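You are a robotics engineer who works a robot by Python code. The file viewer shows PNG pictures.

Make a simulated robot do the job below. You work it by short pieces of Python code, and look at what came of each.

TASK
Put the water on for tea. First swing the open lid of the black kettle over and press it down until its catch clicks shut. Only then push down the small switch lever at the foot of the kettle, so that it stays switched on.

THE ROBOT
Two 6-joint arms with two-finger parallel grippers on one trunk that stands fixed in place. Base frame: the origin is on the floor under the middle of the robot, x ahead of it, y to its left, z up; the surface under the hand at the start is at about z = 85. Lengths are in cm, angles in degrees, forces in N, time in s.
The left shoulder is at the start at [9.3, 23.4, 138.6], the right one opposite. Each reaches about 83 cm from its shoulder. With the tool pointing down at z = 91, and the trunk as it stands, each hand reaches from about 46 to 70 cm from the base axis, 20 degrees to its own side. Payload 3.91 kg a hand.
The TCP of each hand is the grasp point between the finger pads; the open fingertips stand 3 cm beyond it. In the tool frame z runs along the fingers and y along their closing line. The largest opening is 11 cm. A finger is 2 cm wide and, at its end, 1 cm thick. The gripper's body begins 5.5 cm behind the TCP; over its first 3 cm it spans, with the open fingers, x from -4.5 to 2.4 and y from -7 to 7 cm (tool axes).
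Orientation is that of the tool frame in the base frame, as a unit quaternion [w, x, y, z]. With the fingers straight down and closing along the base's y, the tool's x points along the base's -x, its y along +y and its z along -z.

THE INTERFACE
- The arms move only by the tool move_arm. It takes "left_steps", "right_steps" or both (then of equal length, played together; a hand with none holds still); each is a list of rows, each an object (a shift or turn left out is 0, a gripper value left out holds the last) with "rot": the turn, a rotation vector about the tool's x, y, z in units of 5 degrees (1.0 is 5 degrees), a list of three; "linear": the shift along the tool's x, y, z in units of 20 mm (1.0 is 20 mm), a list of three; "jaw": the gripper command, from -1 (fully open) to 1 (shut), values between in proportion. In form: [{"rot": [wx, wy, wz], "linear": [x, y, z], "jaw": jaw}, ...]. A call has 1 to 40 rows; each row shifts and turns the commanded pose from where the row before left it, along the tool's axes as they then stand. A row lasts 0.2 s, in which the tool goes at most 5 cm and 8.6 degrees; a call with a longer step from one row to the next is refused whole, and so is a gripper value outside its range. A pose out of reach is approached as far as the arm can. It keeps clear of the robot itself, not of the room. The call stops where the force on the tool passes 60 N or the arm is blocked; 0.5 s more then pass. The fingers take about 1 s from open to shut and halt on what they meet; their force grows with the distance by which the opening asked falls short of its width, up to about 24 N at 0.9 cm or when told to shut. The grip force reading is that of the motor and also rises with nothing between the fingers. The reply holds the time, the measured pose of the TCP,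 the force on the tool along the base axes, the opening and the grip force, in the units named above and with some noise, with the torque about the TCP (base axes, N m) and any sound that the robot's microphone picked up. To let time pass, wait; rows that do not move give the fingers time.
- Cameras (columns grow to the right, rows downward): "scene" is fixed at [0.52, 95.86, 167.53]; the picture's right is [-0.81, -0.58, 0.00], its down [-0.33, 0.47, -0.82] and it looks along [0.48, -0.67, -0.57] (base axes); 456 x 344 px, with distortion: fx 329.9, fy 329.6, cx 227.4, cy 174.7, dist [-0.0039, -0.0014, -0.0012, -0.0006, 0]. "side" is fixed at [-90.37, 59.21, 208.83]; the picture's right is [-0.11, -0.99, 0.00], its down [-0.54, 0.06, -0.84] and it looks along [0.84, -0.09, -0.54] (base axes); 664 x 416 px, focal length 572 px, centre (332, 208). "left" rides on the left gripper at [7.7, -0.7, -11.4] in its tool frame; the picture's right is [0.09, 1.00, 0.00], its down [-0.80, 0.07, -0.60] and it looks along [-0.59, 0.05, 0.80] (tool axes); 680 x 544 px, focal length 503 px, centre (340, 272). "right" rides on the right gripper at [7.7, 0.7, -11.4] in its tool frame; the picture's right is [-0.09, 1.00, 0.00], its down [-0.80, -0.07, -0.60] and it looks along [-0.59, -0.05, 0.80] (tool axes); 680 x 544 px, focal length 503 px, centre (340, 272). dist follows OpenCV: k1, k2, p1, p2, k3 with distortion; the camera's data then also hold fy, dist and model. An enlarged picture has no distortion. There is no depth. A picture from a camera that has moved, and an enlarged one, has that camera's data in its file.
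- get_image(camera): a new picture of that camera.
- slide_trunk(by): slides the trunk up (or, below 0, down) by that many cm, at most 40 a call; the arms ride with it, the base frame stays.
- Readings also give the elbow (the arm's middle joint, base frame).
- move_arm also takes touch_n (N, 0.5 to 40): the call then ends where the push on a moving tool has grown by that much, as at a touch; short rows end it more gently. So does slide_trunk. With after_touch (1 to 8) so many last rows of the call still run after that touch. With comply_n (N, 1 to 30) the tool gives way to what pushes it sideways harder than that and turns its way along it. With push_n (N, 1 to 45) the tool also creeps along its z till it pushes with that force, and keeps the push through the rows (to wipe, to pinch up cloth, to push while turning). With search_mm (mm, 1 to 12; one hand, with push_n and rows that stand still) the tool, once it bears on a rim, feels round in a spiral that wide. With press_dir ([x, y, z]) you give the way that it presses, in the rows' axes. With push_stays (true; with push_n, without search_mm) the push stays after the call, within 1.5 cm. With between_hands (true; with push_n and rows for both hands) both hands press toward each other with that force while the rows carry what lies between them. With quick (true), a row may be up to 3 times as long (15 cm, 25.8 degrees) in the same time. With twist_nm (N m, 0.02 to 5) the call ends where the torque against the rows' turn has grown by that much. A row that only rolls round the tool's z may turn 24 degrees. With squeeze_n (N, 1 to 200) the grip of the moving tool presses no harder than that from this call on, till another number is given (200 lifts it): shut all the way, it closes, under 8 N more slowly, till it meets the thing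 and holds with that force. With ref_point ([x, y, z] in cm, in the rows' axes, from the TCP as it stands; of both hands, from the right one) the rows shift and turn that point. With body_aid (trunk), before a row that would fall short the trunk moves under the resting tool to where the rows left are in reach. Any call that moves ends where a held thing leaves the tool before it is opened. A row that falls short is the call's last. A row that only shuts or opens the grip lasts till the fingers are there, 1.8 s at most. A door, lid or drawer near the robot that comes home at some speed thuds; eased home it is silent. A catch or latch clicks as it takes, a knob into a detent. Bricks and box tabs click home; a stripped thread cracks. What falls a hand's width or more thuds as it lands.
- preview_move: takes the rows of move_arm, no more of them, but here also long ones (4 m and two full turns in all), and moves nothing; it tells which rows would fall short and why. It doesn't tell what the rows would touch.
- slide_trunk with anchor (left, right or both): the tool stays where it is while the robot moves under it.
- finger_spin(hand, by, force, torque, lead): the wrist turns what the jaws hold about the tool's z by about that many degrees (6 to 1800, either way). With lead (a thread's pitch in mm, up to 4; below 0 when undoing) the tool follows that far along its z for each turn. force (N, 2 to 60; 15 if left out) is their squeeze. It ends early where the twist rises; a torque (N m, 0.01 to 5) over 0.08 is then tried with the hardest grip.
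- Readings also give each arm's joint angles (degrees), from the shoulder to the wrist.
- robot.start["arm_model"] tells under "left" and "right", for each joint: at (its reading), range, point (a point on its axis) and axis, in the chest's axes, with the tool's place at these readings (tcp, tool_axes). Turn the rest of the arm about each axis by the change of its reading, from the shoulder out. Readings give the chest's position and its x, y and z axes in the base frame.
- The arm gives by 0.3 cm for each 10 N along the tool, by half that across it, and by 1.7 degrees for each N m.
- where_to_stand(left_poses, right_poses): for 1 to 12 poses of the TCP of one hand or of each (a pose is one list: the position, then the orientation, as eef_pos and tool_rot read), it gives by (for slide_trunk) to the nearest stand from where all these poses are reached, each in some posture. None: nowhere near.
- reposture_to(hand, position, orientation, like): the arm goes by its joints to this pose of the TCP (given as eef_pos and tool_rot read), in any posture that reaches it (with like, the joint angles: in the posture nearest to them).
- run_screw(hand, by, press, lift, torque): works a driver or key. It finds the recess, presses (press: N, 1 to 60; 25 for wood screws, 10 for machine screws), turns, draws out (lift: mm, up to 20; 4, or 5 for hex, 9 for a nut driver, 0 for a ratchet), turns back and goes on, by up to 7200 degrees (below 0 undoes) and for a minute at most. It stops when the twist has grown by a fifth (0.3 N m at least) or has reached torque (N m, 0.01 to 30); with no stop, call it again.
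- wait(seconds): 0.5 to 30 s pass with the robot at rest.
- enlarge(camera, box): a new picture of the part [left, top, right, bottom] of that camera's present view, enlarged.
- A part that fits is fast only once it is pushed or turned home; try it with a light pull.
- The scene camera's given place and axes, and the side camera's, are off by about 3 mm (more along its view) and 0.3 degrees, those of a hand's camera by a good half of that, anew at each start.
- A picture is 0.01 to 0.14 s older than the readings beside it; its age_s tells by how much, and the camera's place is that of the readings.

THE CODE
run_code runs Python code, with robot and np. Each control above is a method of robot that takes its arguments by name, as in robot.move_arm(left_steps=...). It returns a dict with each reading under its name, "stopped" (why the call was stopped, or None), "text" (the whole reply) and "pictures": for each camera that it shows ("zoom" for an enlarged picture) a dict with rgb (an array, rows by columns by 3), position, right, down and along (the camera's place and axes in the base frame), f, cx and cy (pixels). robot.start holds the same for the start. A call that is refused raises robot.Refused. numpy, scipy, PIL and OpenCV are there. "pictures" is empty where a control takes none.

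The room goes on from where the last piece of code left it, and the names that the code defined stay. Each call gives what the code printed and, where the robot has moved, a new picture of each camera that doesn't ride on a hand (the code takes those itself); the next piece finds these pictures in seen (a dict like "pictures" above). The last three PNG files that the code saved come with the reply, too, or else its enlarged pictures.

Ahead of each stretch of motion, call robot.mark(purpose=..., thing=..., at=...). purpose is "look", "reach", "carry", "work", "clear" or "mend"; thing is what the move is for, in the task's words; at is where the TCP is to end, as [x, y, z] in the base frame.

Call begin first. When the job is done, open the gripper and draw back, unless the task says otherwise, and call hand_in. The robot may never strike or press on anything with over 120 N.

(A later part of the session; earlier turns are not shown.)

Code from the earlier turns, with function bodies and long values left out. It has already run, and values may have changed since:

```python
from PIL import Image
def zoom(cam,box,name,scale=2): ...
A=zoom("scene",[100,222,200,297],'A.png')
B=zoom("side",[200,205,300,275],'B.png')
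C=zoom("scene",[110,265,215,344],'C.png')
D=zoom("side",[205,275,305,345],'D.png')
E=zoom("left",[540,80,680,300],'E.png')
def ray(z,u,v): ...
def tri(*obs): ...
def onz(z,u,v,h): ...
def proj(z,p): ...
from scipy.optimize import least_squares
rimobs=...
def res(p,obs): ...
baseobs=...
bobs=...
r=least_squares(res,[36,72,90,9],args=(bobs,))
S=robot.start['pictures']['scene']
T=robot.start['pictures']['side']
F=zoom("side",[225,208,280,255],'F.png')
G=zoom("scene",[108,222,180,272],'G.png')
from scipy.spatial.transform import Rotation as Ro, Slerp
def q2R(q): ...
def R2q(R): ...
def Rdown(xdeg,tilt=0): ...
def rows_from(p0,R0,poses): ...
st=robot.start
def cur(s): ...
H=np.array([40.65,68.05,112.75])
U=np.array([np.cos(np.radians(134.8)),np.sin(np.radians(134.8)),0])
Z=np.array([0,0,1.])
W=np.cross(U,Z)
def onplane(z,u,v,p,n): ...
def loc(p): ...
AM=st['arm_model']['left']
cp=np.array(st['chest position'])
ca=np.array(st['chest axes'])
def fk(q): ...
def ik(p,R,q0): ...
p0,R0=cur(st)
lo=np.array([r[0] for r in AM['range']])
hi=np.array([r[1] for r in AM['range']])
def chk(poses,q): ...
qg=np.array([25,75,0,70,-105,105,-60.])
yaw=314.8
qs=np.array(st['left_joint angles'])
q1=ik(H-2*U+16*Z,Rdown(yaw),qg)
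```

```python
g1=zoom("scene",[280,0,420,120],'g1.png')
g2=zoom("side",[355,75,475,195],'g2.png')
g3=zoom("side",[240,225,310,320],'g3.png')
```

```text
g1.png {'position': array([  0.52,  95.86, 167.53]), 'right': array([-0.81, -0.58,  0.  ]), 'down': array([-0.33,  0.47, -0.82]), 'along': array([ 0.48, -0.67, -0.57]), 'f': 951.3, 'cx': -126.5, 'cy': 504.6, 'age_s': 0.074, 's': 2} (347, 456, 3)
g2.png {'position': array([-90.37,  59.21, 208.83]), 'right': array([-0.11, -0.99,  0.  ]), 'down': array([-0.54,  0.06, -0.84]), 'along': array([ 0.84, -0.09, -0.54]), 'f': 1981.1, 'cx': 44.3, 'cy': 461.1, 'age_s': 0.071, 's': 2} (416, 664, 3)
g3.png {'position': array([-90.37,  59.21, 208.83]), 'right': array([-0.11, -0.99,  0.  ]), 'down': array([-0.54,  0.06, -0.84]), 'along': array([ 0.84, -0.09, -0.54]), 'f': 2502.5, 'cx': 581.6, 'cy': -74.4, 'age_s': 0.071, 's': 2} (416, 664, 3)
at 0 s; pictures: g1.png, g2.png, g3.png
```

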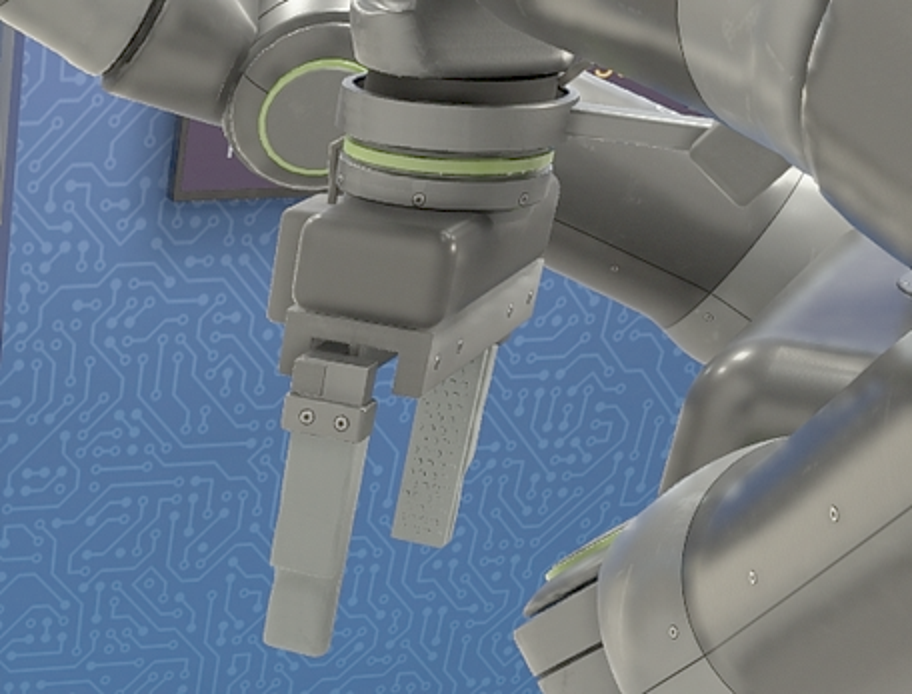

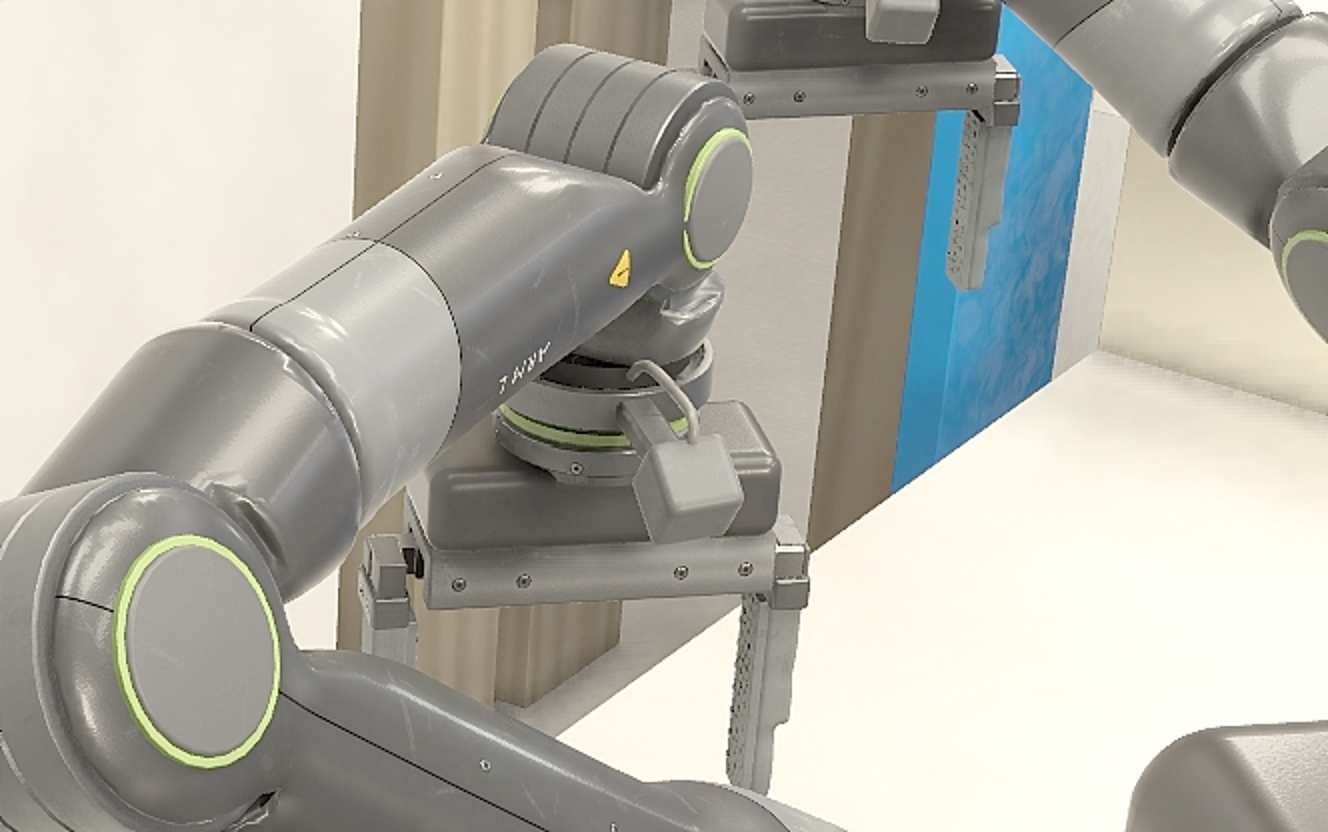

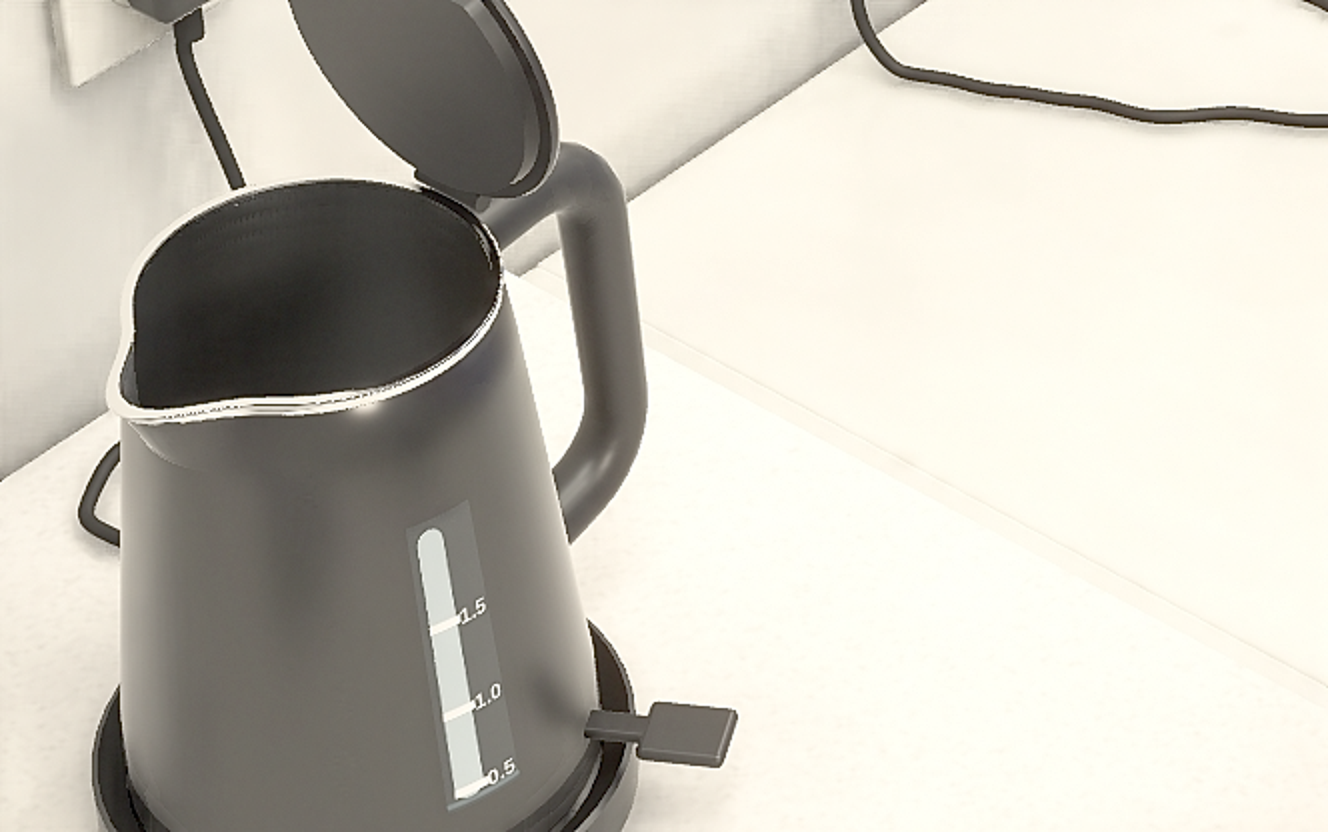

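```python
for uv in [(575,175),(597,215),(616,410),(590,480)]: print('handle',loc(onplane(g3,*uv,H,W)))
RL=Rdown(314.8)
P1=H-2.3*U+14.6*Z
q1=ik(P1,RL,qg);print(P1,q1)
assert abs(q1[5])<114
robot.mark(purpose="reach",thing="open lid of the black kettle",at=P1.tolist())
s=robot.reposture_to(hand="left",position=P1.tolist(),orientation=[float(x) for x in R2q(RL)],like=q1.tolist())
print(s['text'])
def hand(name,scale=2):
    z=dict(robot.get_image(camera="left")['pictures']['left'])
    a=((z['rgb']/255.)**0.65*255).astype(np.uint8);im=Image.fromarray(a);im=im.resize((im.width*scale,im.height*scale),Image.BICUBIC);im.save(name);z['s']=scale;z['img']=im
    return z
h1=hand('h1.png')
```

```text
handle [-5.18  0.   -2.64]
handle [-6.03  0.   -4.78]
handle [ -6.22   0.   -13.26]
handle [ -4.76   0.   -15.43]
[ 42.27  66.42 127.35] [  27.3    81.91   -0.     69.48 -105.62  112.41  -60.08]
time_s: 3.4
left_eef_pos: [42.38, 66.36, 127.35]
left_tool_rot: [0.0, 0.923, -0.384, -0.001]
left_force: [-0.8, -0.3, -0.3]
left_moment: [-0.01, 0.02, 0.0]
left_finger_gap: 10.99
left_finger_force: 0.0
left_joint angles: [25.6, 83.7, 0.0, 71.1, -102.9, 111.7, -58.7]
left_elbow: [16.02, 57.69, 136.44]
right_eef_pos: [59.31, 11.63, 144.26]
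right_tool_rot: [-0.002, 0.0, 1.0, -0.002]
right_force: [-0.1, -0.7, 0.0]
right_moment: [0.0, 0.0, -0.03]
right_finger_gap: 10.98
right_finger_force: 0.0
right_joint angles: [117.9, -10.9, 0.0, 8.1, 27.4, -115.0, 36.8]
right_elbow: [36.71, -4.28, 153.15]
trunk travel left (down, up): [-87.6, 6.4]
chest position: [0.55, 0.37, 138.02]
chest axes: [[1.0, 0.0, -0.0039], [0.0, 1.0, -0.0034], [0.0039, 0.0034, 1.0]]
at 3 s; pictures: scene, side, h1.png
```

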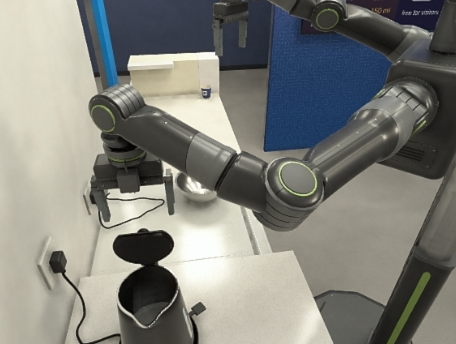

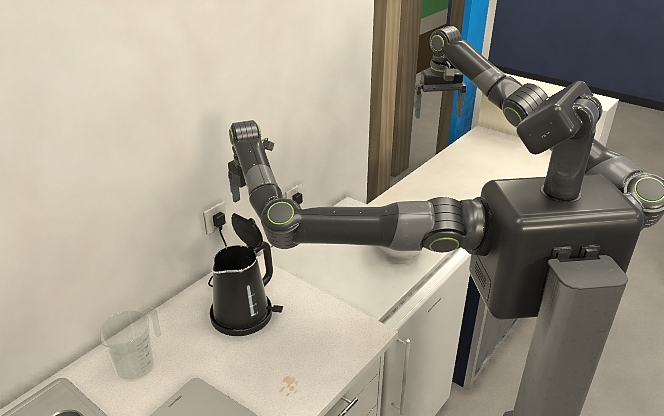

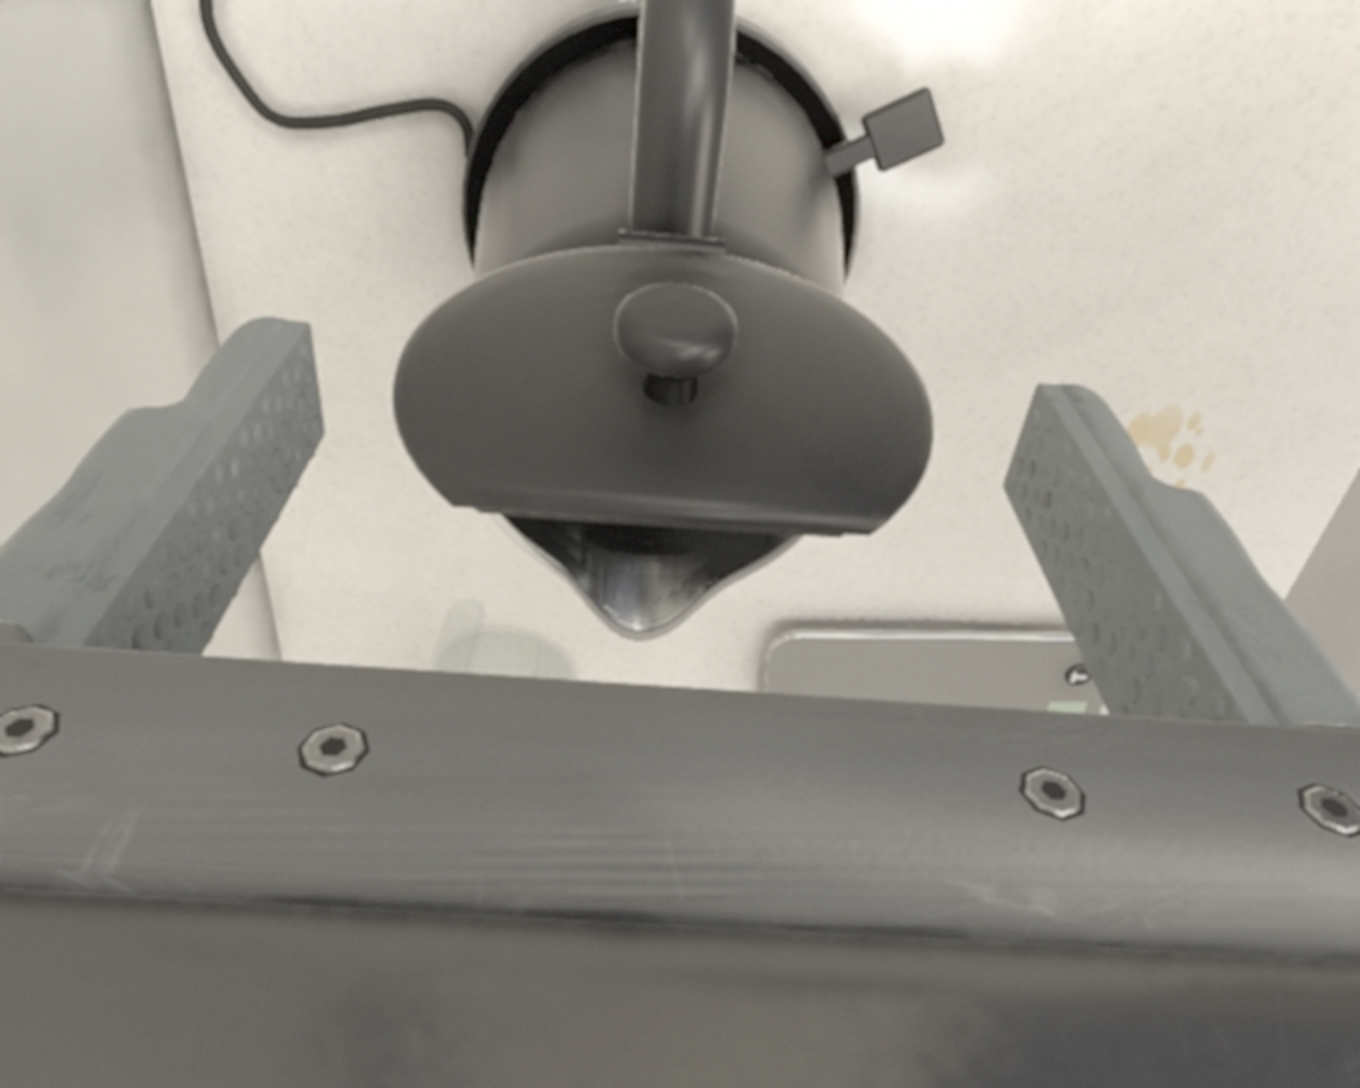

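```python
for k,v in {
'lidL':tri((F,340,86),(G,136,189),(h1,450,500)),
'lidR':tri((F,711,266),(G,687,127),(h1,878,529)),
'knob':tri((F,655,235),(G,444,152),(h1,675,329)),
'hingeR':tri((F,695,715),(G,600,560),(h1,725,246)),
'hingeL':tri((B,627,474),(A,379,396),(h1,619,238)),
'spout':tri((C,310,545),(B,215,795),(h1,638,637)),
}.items(): print(k,loc(v[0]),v[1])
print('knob stem base',loc(onplane(h1,670,388,H+0*W,W)))
for uu in (0,0.3,0.6,0.9): print(uu,loc(onplane(h1,670,388,H+uu*U,U)))
print('knob sides',loc(onplane(h1,614,326,H-1.2*U,U)),loc(onplane(h1,738,333,H-1.2*U,U)))
LV={
'out_far':tri((C,786,322),(D,1000,369),(E,748,322),(h1,927,88)),
'out_near':tri((C,832,377),(D,980,437),(E,803,241),(h1,945,143)),
'in_near':tri((C,752,432),(D,867,428),(E,897,277),(h1,881,171)),
'in_far':tri((C,706,375),(D,888,359),(E,840,362),(h1,864,118)),
'root':tri((D,799,385),(E,932,344),(h1,830,164))}
for k,v in LV.items(): print(k,v)
print('hand only',tri((E,822,300),(h1,904,130)))
print(loc(cur(s)[0]))
```

```text
lidL [ 1.19  4.08 10.2 ] [0.2, 0.19, 0.04]
lidR [ 1.15 -4.05 10.25] [0.18, 0.11, 0.13]
knob [-1.49  0.08  7.7 ] [0.24, 0.18, 0.09]
hingeR [-0.24 -1.3  -0.46] [0.26, 0.1, 0.19]
hingeL [-0.22  1.56 -0.43] [0.32, 0.16, 0.19]
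spout [13.98  0.12 -0.52] [0.13, 0.22, 0.13]
knob stem base [ 0.17 -0.    6.82]
0 [0.   0.01 7.15]
0.3 [ 0.3  -0.01  6.57]
0.6 [ 0.6  -0.03  6.  ]
0.9 [ 0.9  -0.05  5.42]
knob sides [-1.2   1.26  6.95] [-1.2  -1.29  6.79]
out_far (array([34.51, 59.8 , 94.86]), [0.1, 0.29, 0.27, 0.09])
out_near (array([32.26, 60.39, 94.89]), [0.04, 0.25, 0.27, 0.15])
in_near (array([32.98, 63.07, 94.86]), [0.13, 0.3, 0.24, 0.12])
in_far (array([35.24, 62.46, 94.9 ]), [0.12, 0.34, 0.29, 0.12])
root (array([34.64, 64.69, 94.79]), [0.29, 0.26, 0.19])
hand only (array([33.76, 61.3 , 94.92]), [0.16, 0.16])
[-2.42  0.04 14.6 ]
at 3 s; pictures: none, as the robot has not moved
```

```python
H2=H-0.15*U-0.3*Z+0.05*W
def lidtcp(th,r,n=0.7):
    t=np.radians(th)
    return H2+U*(r*np.cos(t)-n*np.sin(t)-1.0)+Z*(r*np.sin(t)+n*np.cos(t)+3.0)
p0,R0=cur(s)
jaw=1-2*4.2/11
Pc=lidtcp(84,8.8)
ctrl=H2-2.2*U+Z*(Pc[2]-H2[2])
poses=[]
for t in np.linspace(0,1,6)[1:]:
    poses.append(((1-t)**2*p0+2*t*(1-t)*ctrl+t*t*Pc,RL,jaw))
for th in np.linspace(84,9,16)[1:]:
    poses.append((lidtcp(th,8.8+0.5*(84-th)/75),RL,jaw))
rows=rows_from(p0,R0,poses)
pv=robot.preview_move(left_steps=rows)['text'];print(pv)
if 'fall short' not in pv or 'no row' in pv.lower():
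    robot.mark(purpose="work",thing="open lid of the black kettle",at=poses[-1][0].tolist())
    s=robot.move_arm(left_steps=rows,touch_n=8)
    print(s['text']);print(loc(cur(s)[0]),loc(poses[-1][0]))
    h2=hand('h2.png');zz=zoom("side",[195,215,305,345],'zz.png')
```

```text
every row is in reach
time_s: 10.8
left_eef_pos: [35.02, 74.0, 117.62]
left_tool_rot: [0.0, 0.923, -0.384, -0.001]
left_force: [0.5, -0.2, -0.4]
left_moment: [0.01, -0.02, -0.01]
left_finger_gap: 4.17
left_finger_force: 0.0
left_joint angles: [-1.6, 89.6, 0.0, 63.5, -89.7, 88.4, -72.1]
left_elbow: [9.55, 58.17, 137.98]
right_eef_pos: [59.33, 11.63, 144.24]
right_tool_rot: [-0.002, 0.0, 1.0, -0.002]
right_force: [1.1, 0.1, -0.8]
right_moment: [-0.01, -0.01, -0.03]
right_finger_gap: 10.98
right_finger_force: 0.0
right_joint angles: [117.8, -10.8, 0.0, 8.1, 27.4, -115.0, 36.7]
right_elbow: [36.65, -4.35, 152.86]
left joints allow a turn about the tool's z of: [100.0, -240.0]
trunk travel left (down, up): [-87.6, 6.4]
chest position: [0.53, 0.42, 138.02]
chest axes: [[1.0, 0.0, -0.0037], [0.0, 1.0, -0.0037], [0.0037, 0.0037, 1.0]]
heard: click
[8.19 0.2  4.87] [7.93 0.05 4.85]
zz.png {'position': array([-90.37,  59.21, 208.83]), 'right': array([-0.11, -0.99,  0.  ]), 'down': array([-0.54,  0.06, -0.84]), 'along': array([ 0.84, -0.09, -0.54]), 'f': 1828.7, 'cx': 594.4, 'cy': -22.4, 'age_s': 0.072, 's': 2} (416, 664, 3)
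at 11 s; pictures: scene, side, h2.png, zz.png
```

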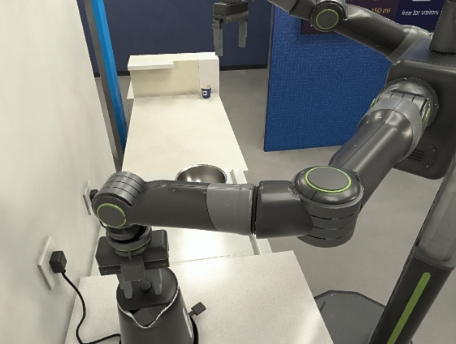

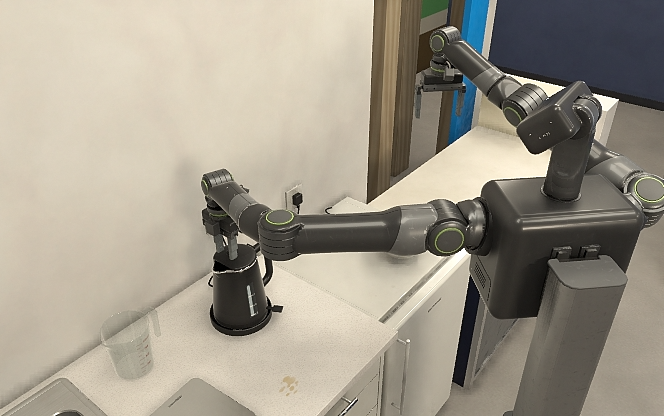

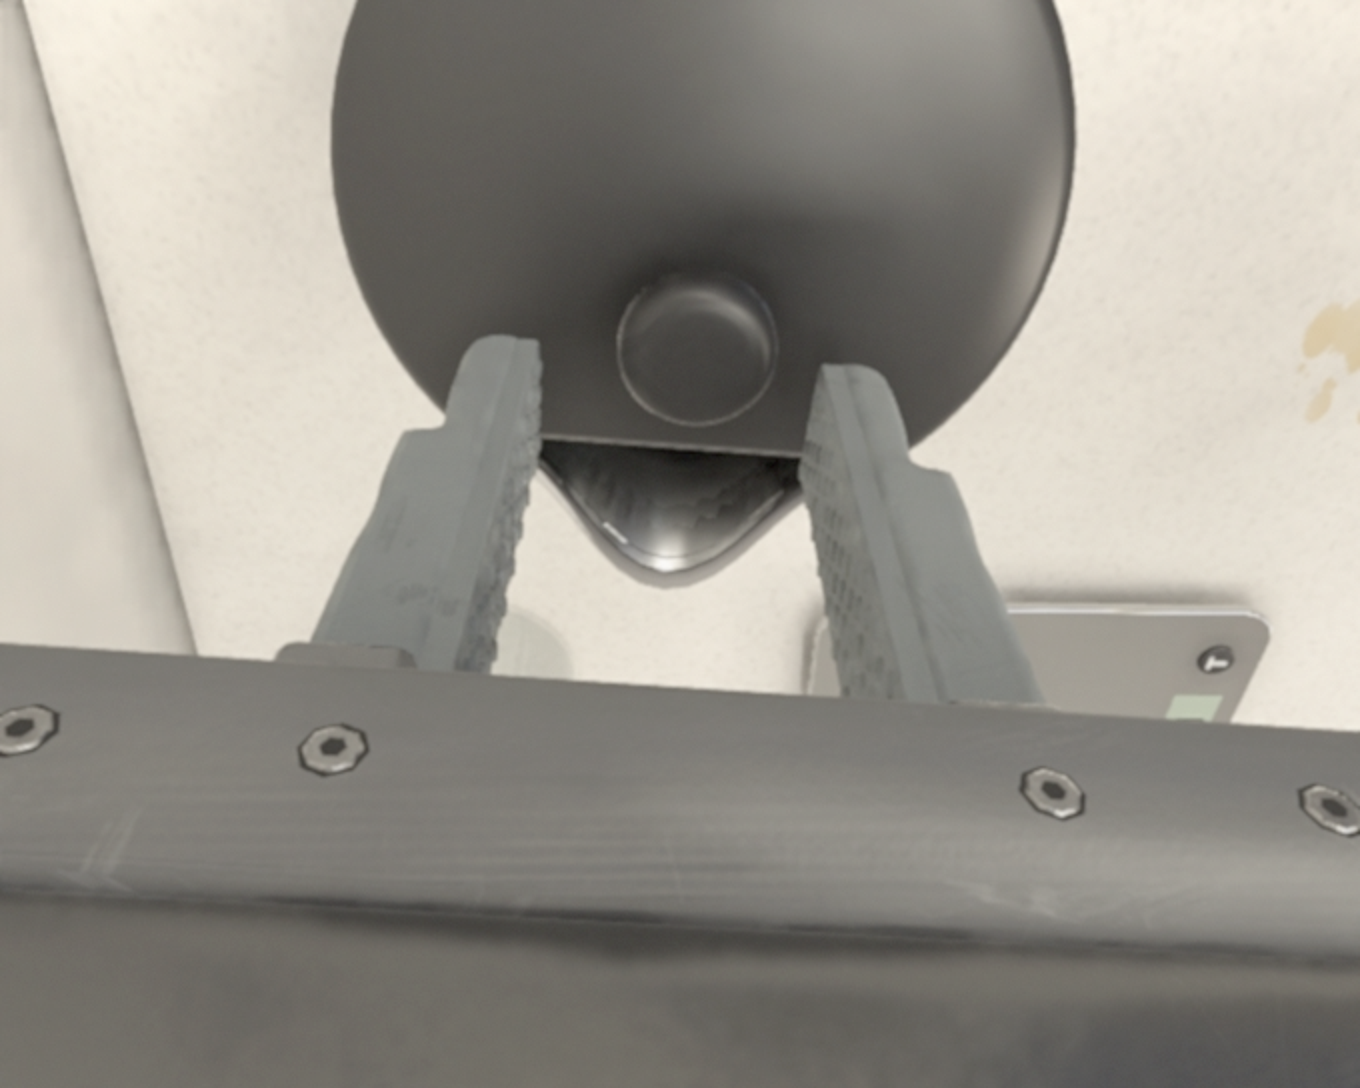

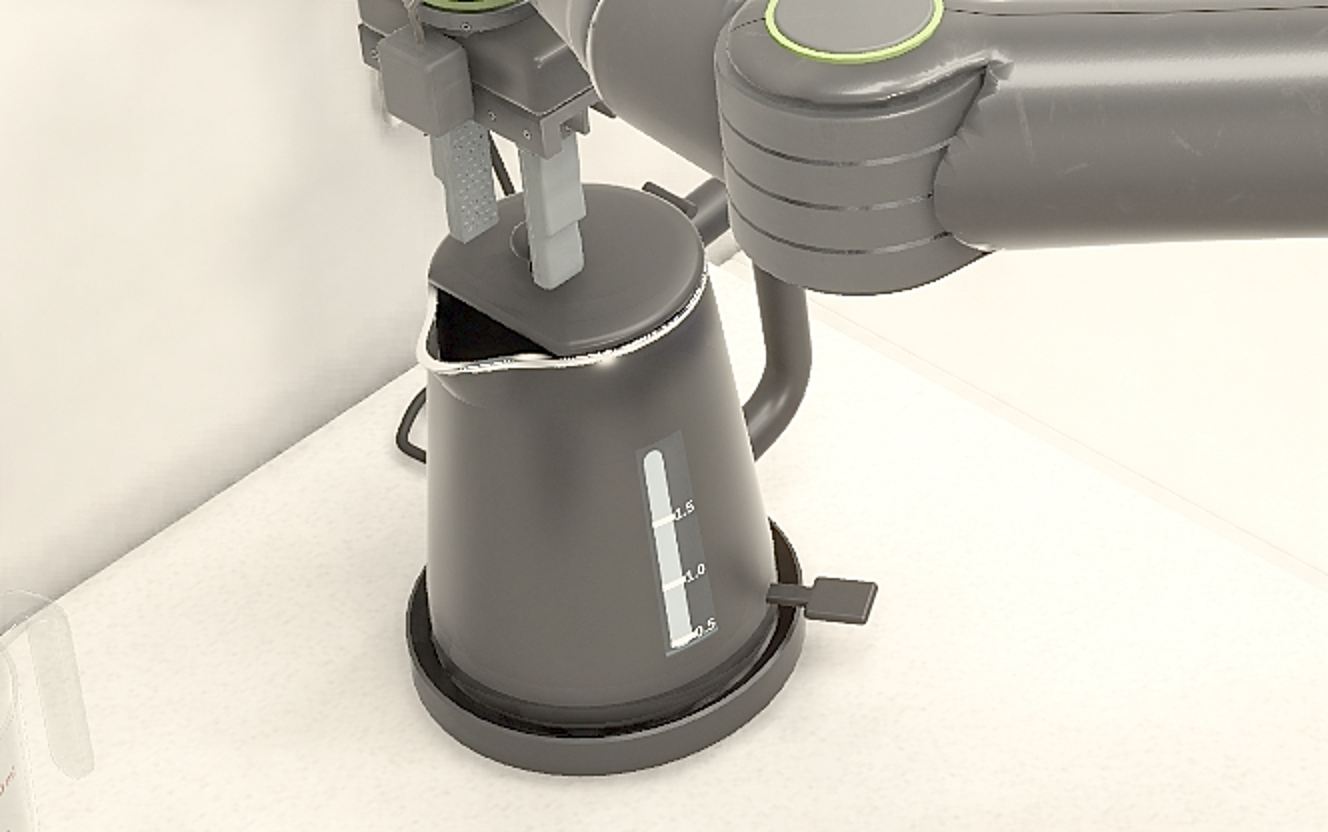

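```python
k1=zoom("side",[205,238,270,280],'k1.png')
k2=zoom("scene",[110,268,190,332],'k2.png')
print(loc(onplane(h2,672,445,H+0.05*W,W)), [loc(onz(h2,672,445,h)) for h in (112.8,113.2,113.6)])
```

```text
k1.png {'position': array([-90.37,  59.21, 208.83]), 'right': array([-0.11, -0.99,  0.  ]), 'down': array([-0.54,  0.06, -0.84]), 'along': array([ 0.84, -0.09, -0.54]), 'f': 5660.3, 'cx': 1268.0, 'cy': -297.1, 'age_s': 0.072, 's': 2} (416, 664, 3)
k2.png {'position': array([  0.52,  95.86, 167.53]), 'right': array([-0.81, -0.58,  0.  ]), 'down': array([-0.33,  0.47, -0.82]), 'along': array([ 0.48, -0.67, -0.57]), 'f': 1774.3, 'cx': 644.8, 'cy': -502.8, 'age_s': 0.075, 's': 2} (347, 456, 3)
[9.23 0.05 1.62] [array([10.17, -0.02,  0.05]), array([ 9.93, -0.  ,  0.45]), array([9.69, 0.01, 0.85])]
at 11 s; pictures: k1.png, k2.png
```

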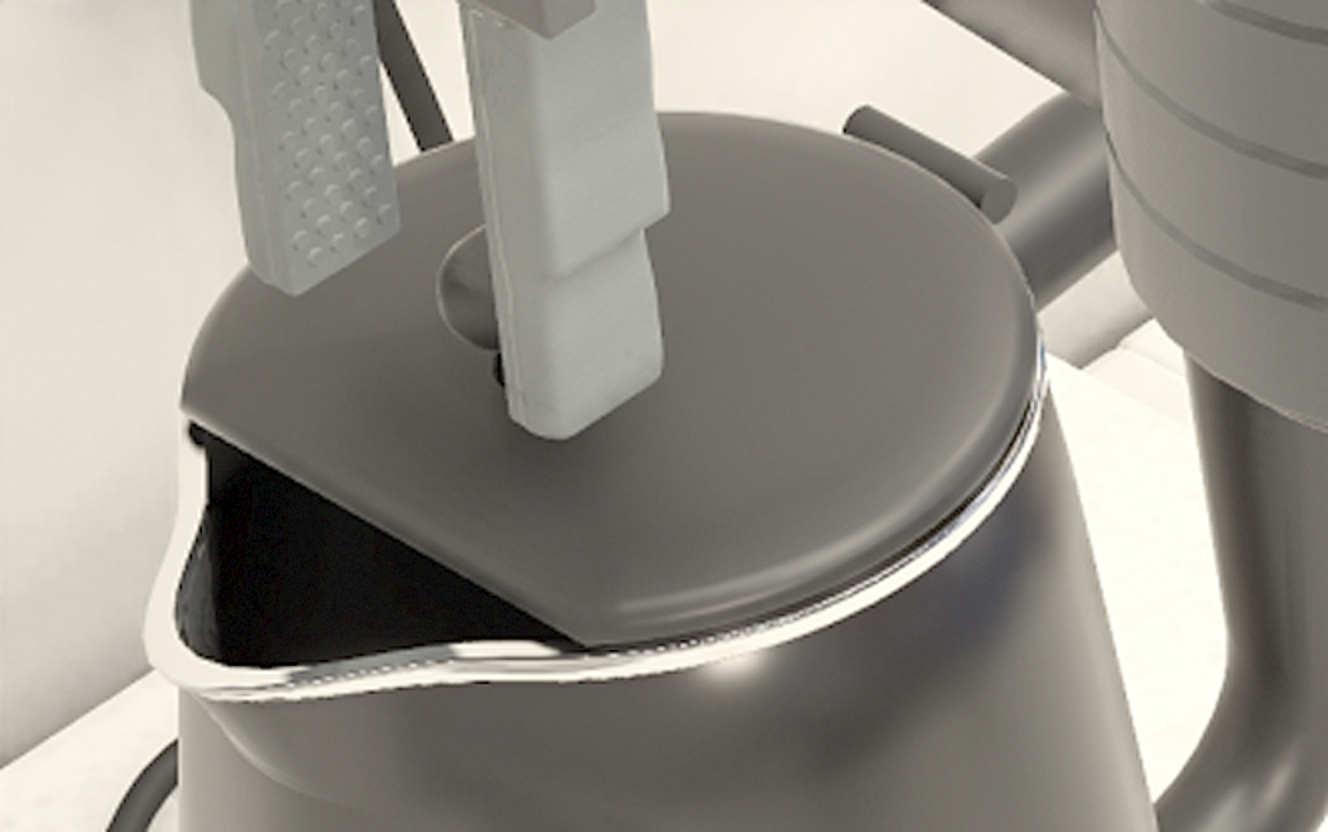

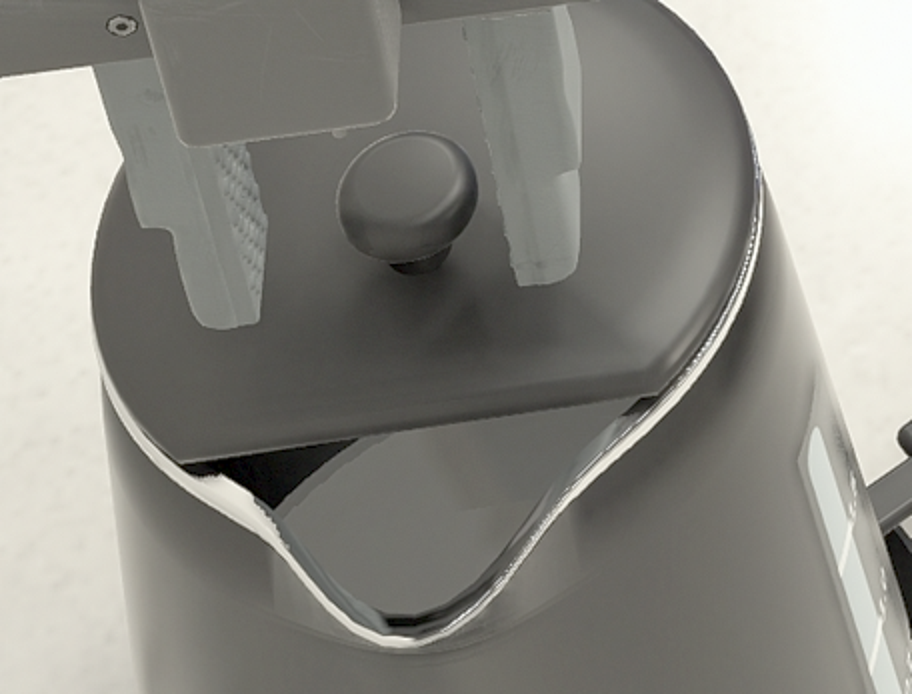

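```python
print('before',loc(tri((k1,585,645),(k2,660,394))[0]),loc(tri((k1,183,411),(k2,178,463))[0]))
p0,R0=cur(s)
robot.mark(purpose="work",thing="lid of the black kettle",at=[p0[0],p0[1],116.0])
rows=[{'linear':[0,0,d/2]} for d in [0.4,0.4,0.3]+[0.15]*11]
s=robot.move_arm(left_steps=rows,touch_n=12)
print(s['text']);print(loc(cur(s)[0]))
k3=zoom("side",[205,238,270,280],'k3.png')
k4=zoom("scene",[110,268,190,332],'k4.png')
```

```text
before [10.34 -4.06 -0.15] [10.33  4.04 -0.16]
time_s: 13.5
left_eef_pos: [35.14, 73.76, 116.08]
left_tool_rot: [0.0, 0.923, -0.384, -0.001]
left_force: [0.1, 1.4, 2.1]
left_moment: [-0.02, 0.01, -0.01]
left_finger_gap: 4.17
left_finger_force: 0.1
left_joint angles: [-1.3, 87.8, 0.0, 63.3, -91.4, 87.8, -72.2]
left_elbow: [9.57, 58.65, 137.09]
right_eef_pos: [59.32, 11.56, 144.26]
right_tool_rot: [-0.002, 0.0, 1.0, -0.002]
right_force: [-0.3, 0.0, -0.1]
right_moment: [0.01, 0.0, -0.02]
right_finger_gap: 10.98
right_finger_force: 0.1
right_joint angles: [118.1, -10.9, 0.0, 7.6, 27.4, -114.7, 36.6]
right_elbow: [36.34, -4.39, 153.25]
left joints allow a turn about the tool's z of: [100.0, -240.0]
trunk travel left (down, up): [-87.6, 6.4]
chest position: [0.5, 0.38, 138.0]
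chest axes: [[1.0, 0.0, -0.0035], [0.0, 1.0, -0.0035], [0.0035, 0.0035, 1.0]]
stopped in row 11 (left hand): the force on the tool changed by as much as was asked; the commanded pose now lies on the row's line, as far along as the tool got
[7.93 0.11 3.33]
k3.png {'position': array([-90.37,  59.21, 208.83]), 'right': array([-0.11, -0.99,  0.  ]), 'down': array([-0.54,  0.06, -0.84]), 'along': array([ 0.84, -0.09, -0.54]), 'f': 5660.3, 'cx': 1268.0, 'cy': -297.1, 'age_s': 0.065, 's': 2} (416, 664, 3)
k4.png {'position': array([  0.52,  95.86, 167.53]), 'right': array([-0.81, -0.58,  0.  ]), 'down': array([-0.33,  0.47, -0.82]), 'along': array([ 0.48, -0.67, -0.57]), 'f': 1774.3, 'cx': 644.8, 'cy': -502.8, 'age_s': 0.069, 's': 2} (347, 456, 3)
at 14 s; pictures: scene, side, k3.png, k4.png
```

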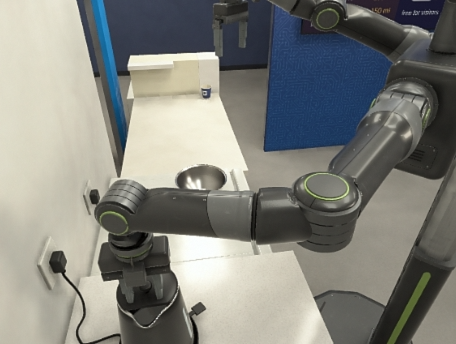

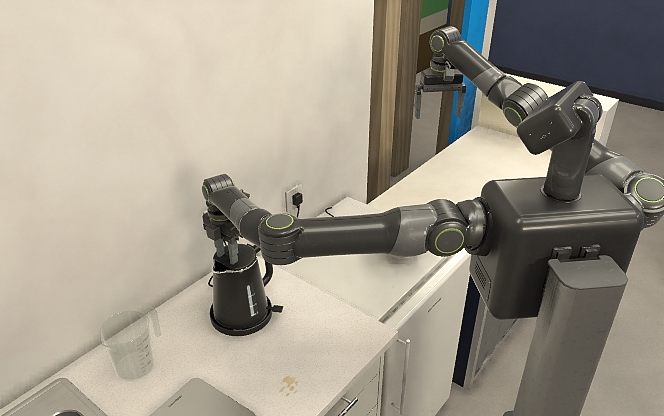

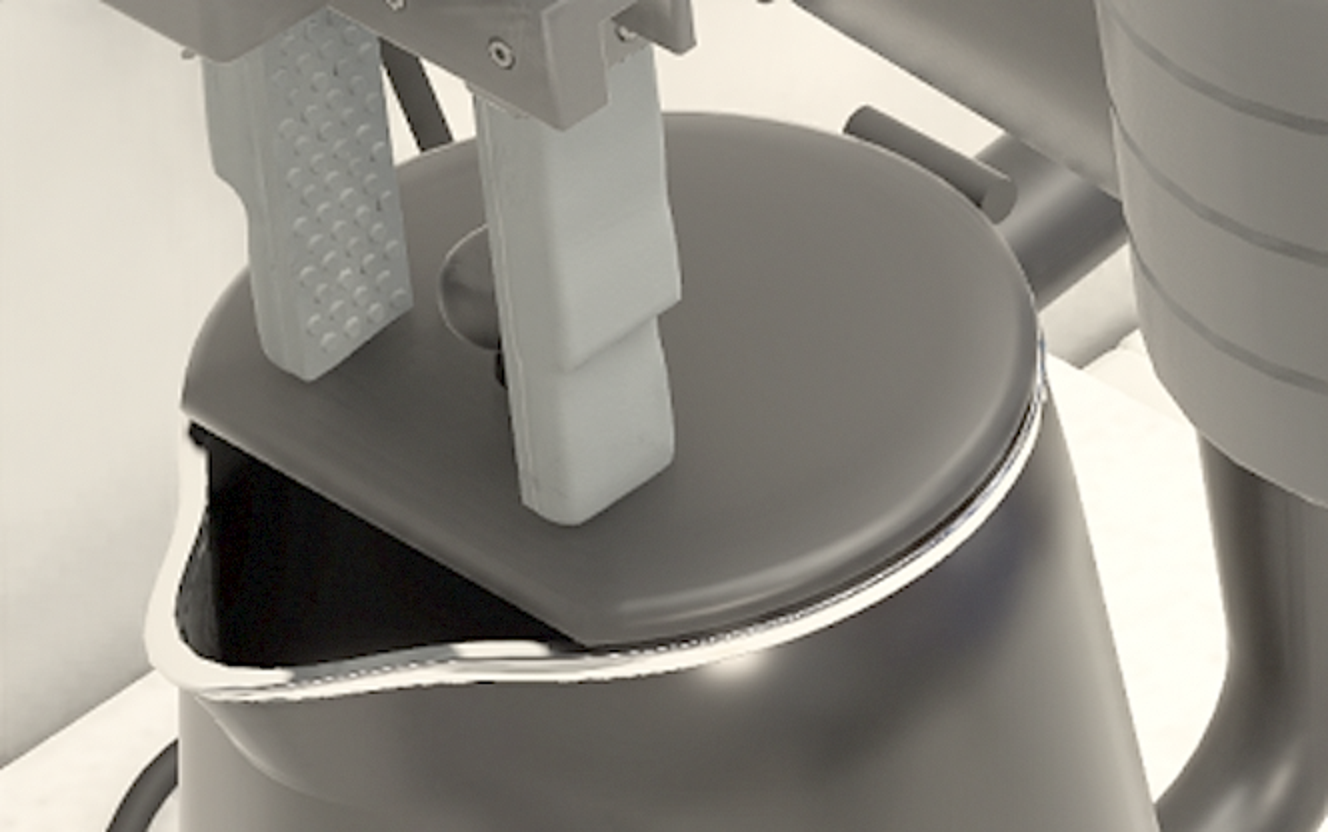

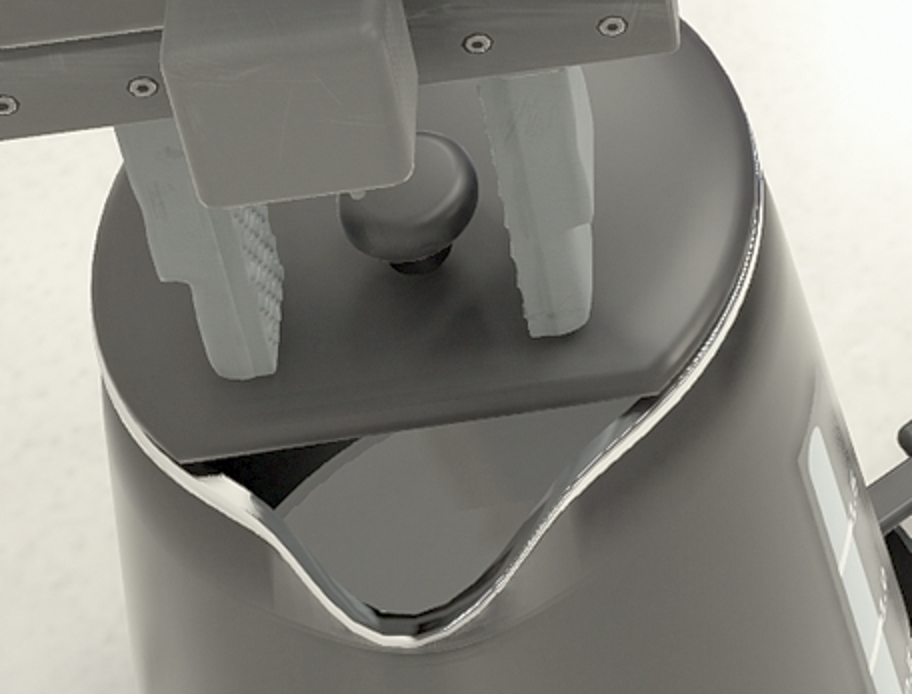

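```python
obs=[(k1,585,645),(k1,700,637),(k1,820,600),(k1,950,515),(k1,1020,420),(k1,1038,330),(k1,183,411),(k1,190,360),(k1,225,290),
(k2,178,463),(k2,125,405),(k2,97,335),(k2,92,270),(k2,110,195),(k2,660,394),(k2,715,330),(k2,750,250),(k2,756,180),
(h2,332,150),(h2,350,270),(h2,400,368),(h2,345,40),(h2,1076,140),(h2,1050,280),(h2,980,390),(h2,1062,25)]
def res(p):
    c=H+p[0]*U+p[1]*W+p[2]*Z;t=np.radians(p[4]);n=-np.sin(t)*U+np.cos(t)*Z
    return [np.linalg.norm(onplane(z,u,v,c,n)-c-(p[5]*U+p[6]*W if z is h2 else 0))-p[3] for z,u,v in obs]
r=least_squares(res,[6,0,0,6,0,0,0]);print(r.x,np.round(r.fun,2))
# gap between lid edge and rim along the near side
from PIL import ImageOps
kk=zoom("side",[232,255,260,274],'kk.png')
```

```text
[ 6.08 -0.02 -0.07  5.92 -1.99 -0.   -0.16] [ 0.01  0.18  0.2   0.07 -0.06 -0.15  0.05  0.09  0.14 -0.18 -0.13 -0.08
 -0.02  0.02 -0.21 -0.1  -0.05 -0.06 -0.    0.04  0.06  0.04  0.01  0.05
  0.02  0.06]
kk.png {'position': array([-90.37,  59.21, 208.83]), 'right': array([-0.11, -0.99,  0.  ]), 'down': array([-0.54,  0.06, -0.84]), 'along': array([ 0.84, -0.09, -0.54]), 'f': 9143.6, 'cx': 1708.0, 'cy': -696.0, 'age_s': 0.065, 's': 2} (416, 664, 3)
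at 14 s; pictures: kk.png
```

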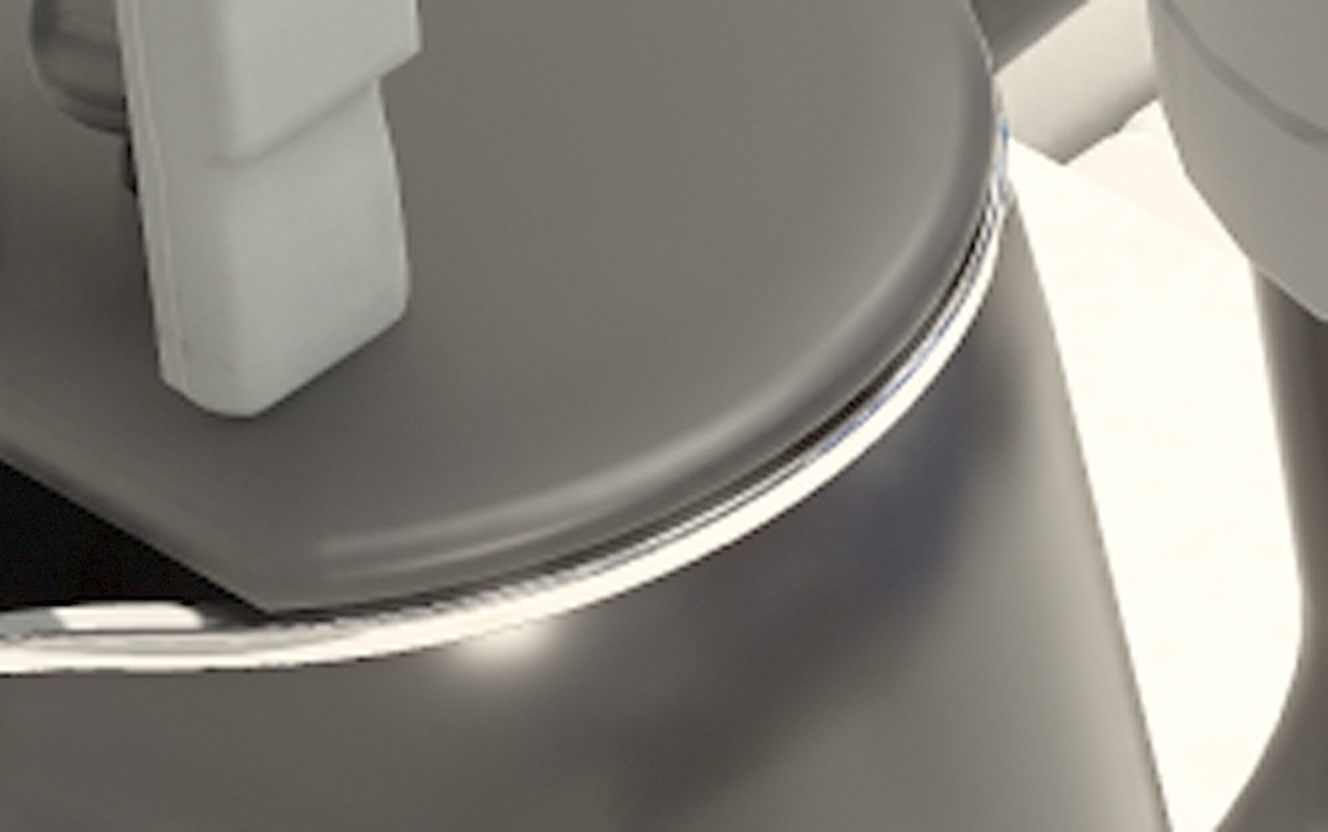

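```python
from scipy.interpolate import CubicSpline
KC=np.array([36.5,72.4]);LP=np.array([33.75,61.4,94.9]);OUT=np.array([np.cos(np.radians(255)),np.sin(np.radians(255)),0])
hp=[H+a*U+b*Z for a,b in [(0,-2.3),(-5.2,-2.6),(-6.1,-4.8),(-6.2,-13.3),(-4.8,-15.4),(-1.5,-15.8)]]
def dk(P):
    r=np.linalg.norm(P[:,:2]-KC,axis=1);z=P[:,2]
    Rz=np.interp(z,[93,113],[8.2,6.0])
    d=np.hypot(np.maximum(r-Rz,0),np.maximum(z-113.1,0))
    kn=np.linalg.norm(P-(H+7.3*U+1.6*Z),axis=1)-1.4
    dh=np.full(len(P),99.)
    for a,b in zip(hp[:-1],hp[1:]):
        t=np.clip((P-a)@(b-a)/((b-a)@(b-a)),0,1);dh=np.minimum(dh,np.linalg.norm(P-a-t[:,None]*(b-a),axis=1)-1.3)
    return d.min(),kn.min(),dh.min()
def box(x,y,z): return np.array(np.meshgrid(np.linspace(*x,7),np.linspace(*y,13),np.linspace(*z,9))).reshape(3,-1).T
BODY=np.r_[box((-4.5,2.4),(-7,7),(-10,-5.5)),box((-5.5,4.5),(-4.5,4.5),(-22,-8.5)),box((5,10),(-3,2),(-14,-9.5))]
def fing(g): return np.r_[box((-1,1),(g/2,g/2+1.5),(-5.5,3)),box((-1,1),(-g/2-1.5,-g/2),(-5.5,3))]
p0,R0=cur(s)
RV=Rdown(255,-20)
tipc=LP+0.4*OUT-RV.apply([1,0,0])
wp=np.array([[*(p0-3*Z),314.8,0],[36.3,72.6,116.2,313,-3],[38.2,67.3,116.5,300,-10],[37.3,61.5,113,281,-15],[35,60,106.5,263,-19],[*(tipc+4.5*Z+0.5*OUT),256,-20],[*(tipc+1.5*Z),255,-20]])
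L=np.r_[0,np.cumsum(np.linalg.norm(np.diff(wp[:,:3],axis=0),axis=1))];cs=CubicSpline(L/L[-1],wp,bc_type='natural')
N=17;tt=np.linspace(0,1,N+1)[1:];tt=0.45*tt+0.55*(3*tt**2-2*tt**3)
poses=[];q=np.array(s['left_joint angles'])
for i,t in enumerate(tt):
    w=cs(t);R=Rdown(w[3],w[4]);p=w[:3]-R.apply([0,0,3]);j=None if i<5 else 1.0
    poses.append((p,R,j));q=ik(p,R,q)
    g=4.2 if i<10 else 0
    print(i,w[:3],q.round(0),'body',np.array(dk(p+R.apply(BODY))),'fing',np.array(dk(p+R.apply(fing(g)))))
rows=rows_from(p0,R0,poses)
print(max(np.linalg.norm(r['rot'])*5 for r in rows),max(np.linalg.norm(r['linear'])*2 for r in rows))
print(robot.preview_move(left_steps=rows+[{'linear':(RV.inv().apply([0,0,-3.5])/2).tolist()}])['text'])
print(fk(q)[2])
```

```text
0 [ 35.47  73.53 114.16] [  3.  86.  -0.  62. -96.  91. -72.] body [ 9.53  6.91 11.87] fing [1.05 0.53 6.46]
1 [ 35.92  73.11 115.44] [  5.  86.   0.  64. -97.  93. -71.] body [10.75  8.21 12.76] fing [2.3  0.78 6.68]
2 [ 36.53  72.21 116.51] [  7.  86.   0.  66. -99.  96. -70.] body [11.74  9.35 13.38] fing [3.35 1.64 6.63]
3 [ 37.3   70.58 116.96] [   8.   86.    0.   71. -102.   98.  -69.] body [12.06 10.05 13.43] fing [3.75 2.56 5.88]
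4 [ 38.    68.36 116.75] [   8.   85.    0.   78. -105.  100.  -69.] body [11.84 10.34 13.13] fing [3.5  3.97 4.89]
5 [ 38.31  65.95 116.07] [   7.   84.    0.   85. -107.  100.  -69.] body [11.53 10.64 12.46] fing [3.04 5.78 4.22]
6 [ 38.1   63.73 115.  ] [   3.   84.    0.   92. -108.   98.  -69.] body [10.96 10.98 11.59] fing [2.76 7.59 3.65]
7 [ 37.5  61.9 113.5] [  -1.   85.    0.   98. -109.   95.  -70.] body [10.01 11.2  10.66] fing [3.58 9.25 3.29]
8 [ 36.72  60.67 111.53] [  -6.   85.    0.  103. -111.   91.  -72.] body [ 8.68 11.13  9.37] fing [ 4.65 10.7   3.55]
9 [ 35.89  60.06 109.25] [ -10.   84.    0.  107. -115.   87.  -75.] body [ 7.28 10.86  7.78] fing [ 5.13 11.78  4.54]
10 [ 35.12  59.97 106.9 ] [ -14.   82.    0.  108. -120.   83.  -79.] body [ 5.98 10.48  6.22] fing [ 4.92 12.53  7.16]
11 [ 34.49  60.27 104.68] [ -16.   79.    0.  108. -124.   80.  -82.] body [ 5.03 10.15  4.95] fing [ 4.48 13.05  7.97]
12 [ 34.05  60.74 102.64] [ -17.   76.    0.  107. -128.   79.  -86.] body [4.48 9.9  4.02] fing [ 3.88 13.36  8.27]
13 [ 33.81  61.2  100.8 ] [ -17.   73.    0.  105. -131.   78.  -89.] body [3.9  9.49 3.58] fing [ 3.27 13.59  7.84]
14 [33.76 61.55 99.16] [ -17.   70.    0.  103. -133.   77.  -92.] body [3.4  9.41 3.48] fing [ 2.77 13.94  7.05]
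15 [33.82 61.77 97.79] [ -16.   67.    0.  101. -135.   77.  -94.] body [3.02 9.59 3.41] fing [ 2.39 14.39  6.56]
16 [33.89 61.92 96.74] [ -15.   65.    0.   99. -137.   76.  -96.] body [2.74 9.79 3.3 ] fing [ 2.11 14.82  6.33]
7.203085776318003 2.656860296773831
every row is in reach
[array([  7.98,  16.6 , 138.19]), array([  7.52,  23.59, 138.26]), array([  5.75,  33.05, 134.05]), array([  3.57,  55.25, 123.73]), array([ 12.63,  56.27, 121.11]), array([ 31.94,  54.65, 117.42]), array([ 32.43,  56.47, 112.25])]
at 14 s; pictures: scene, side
```

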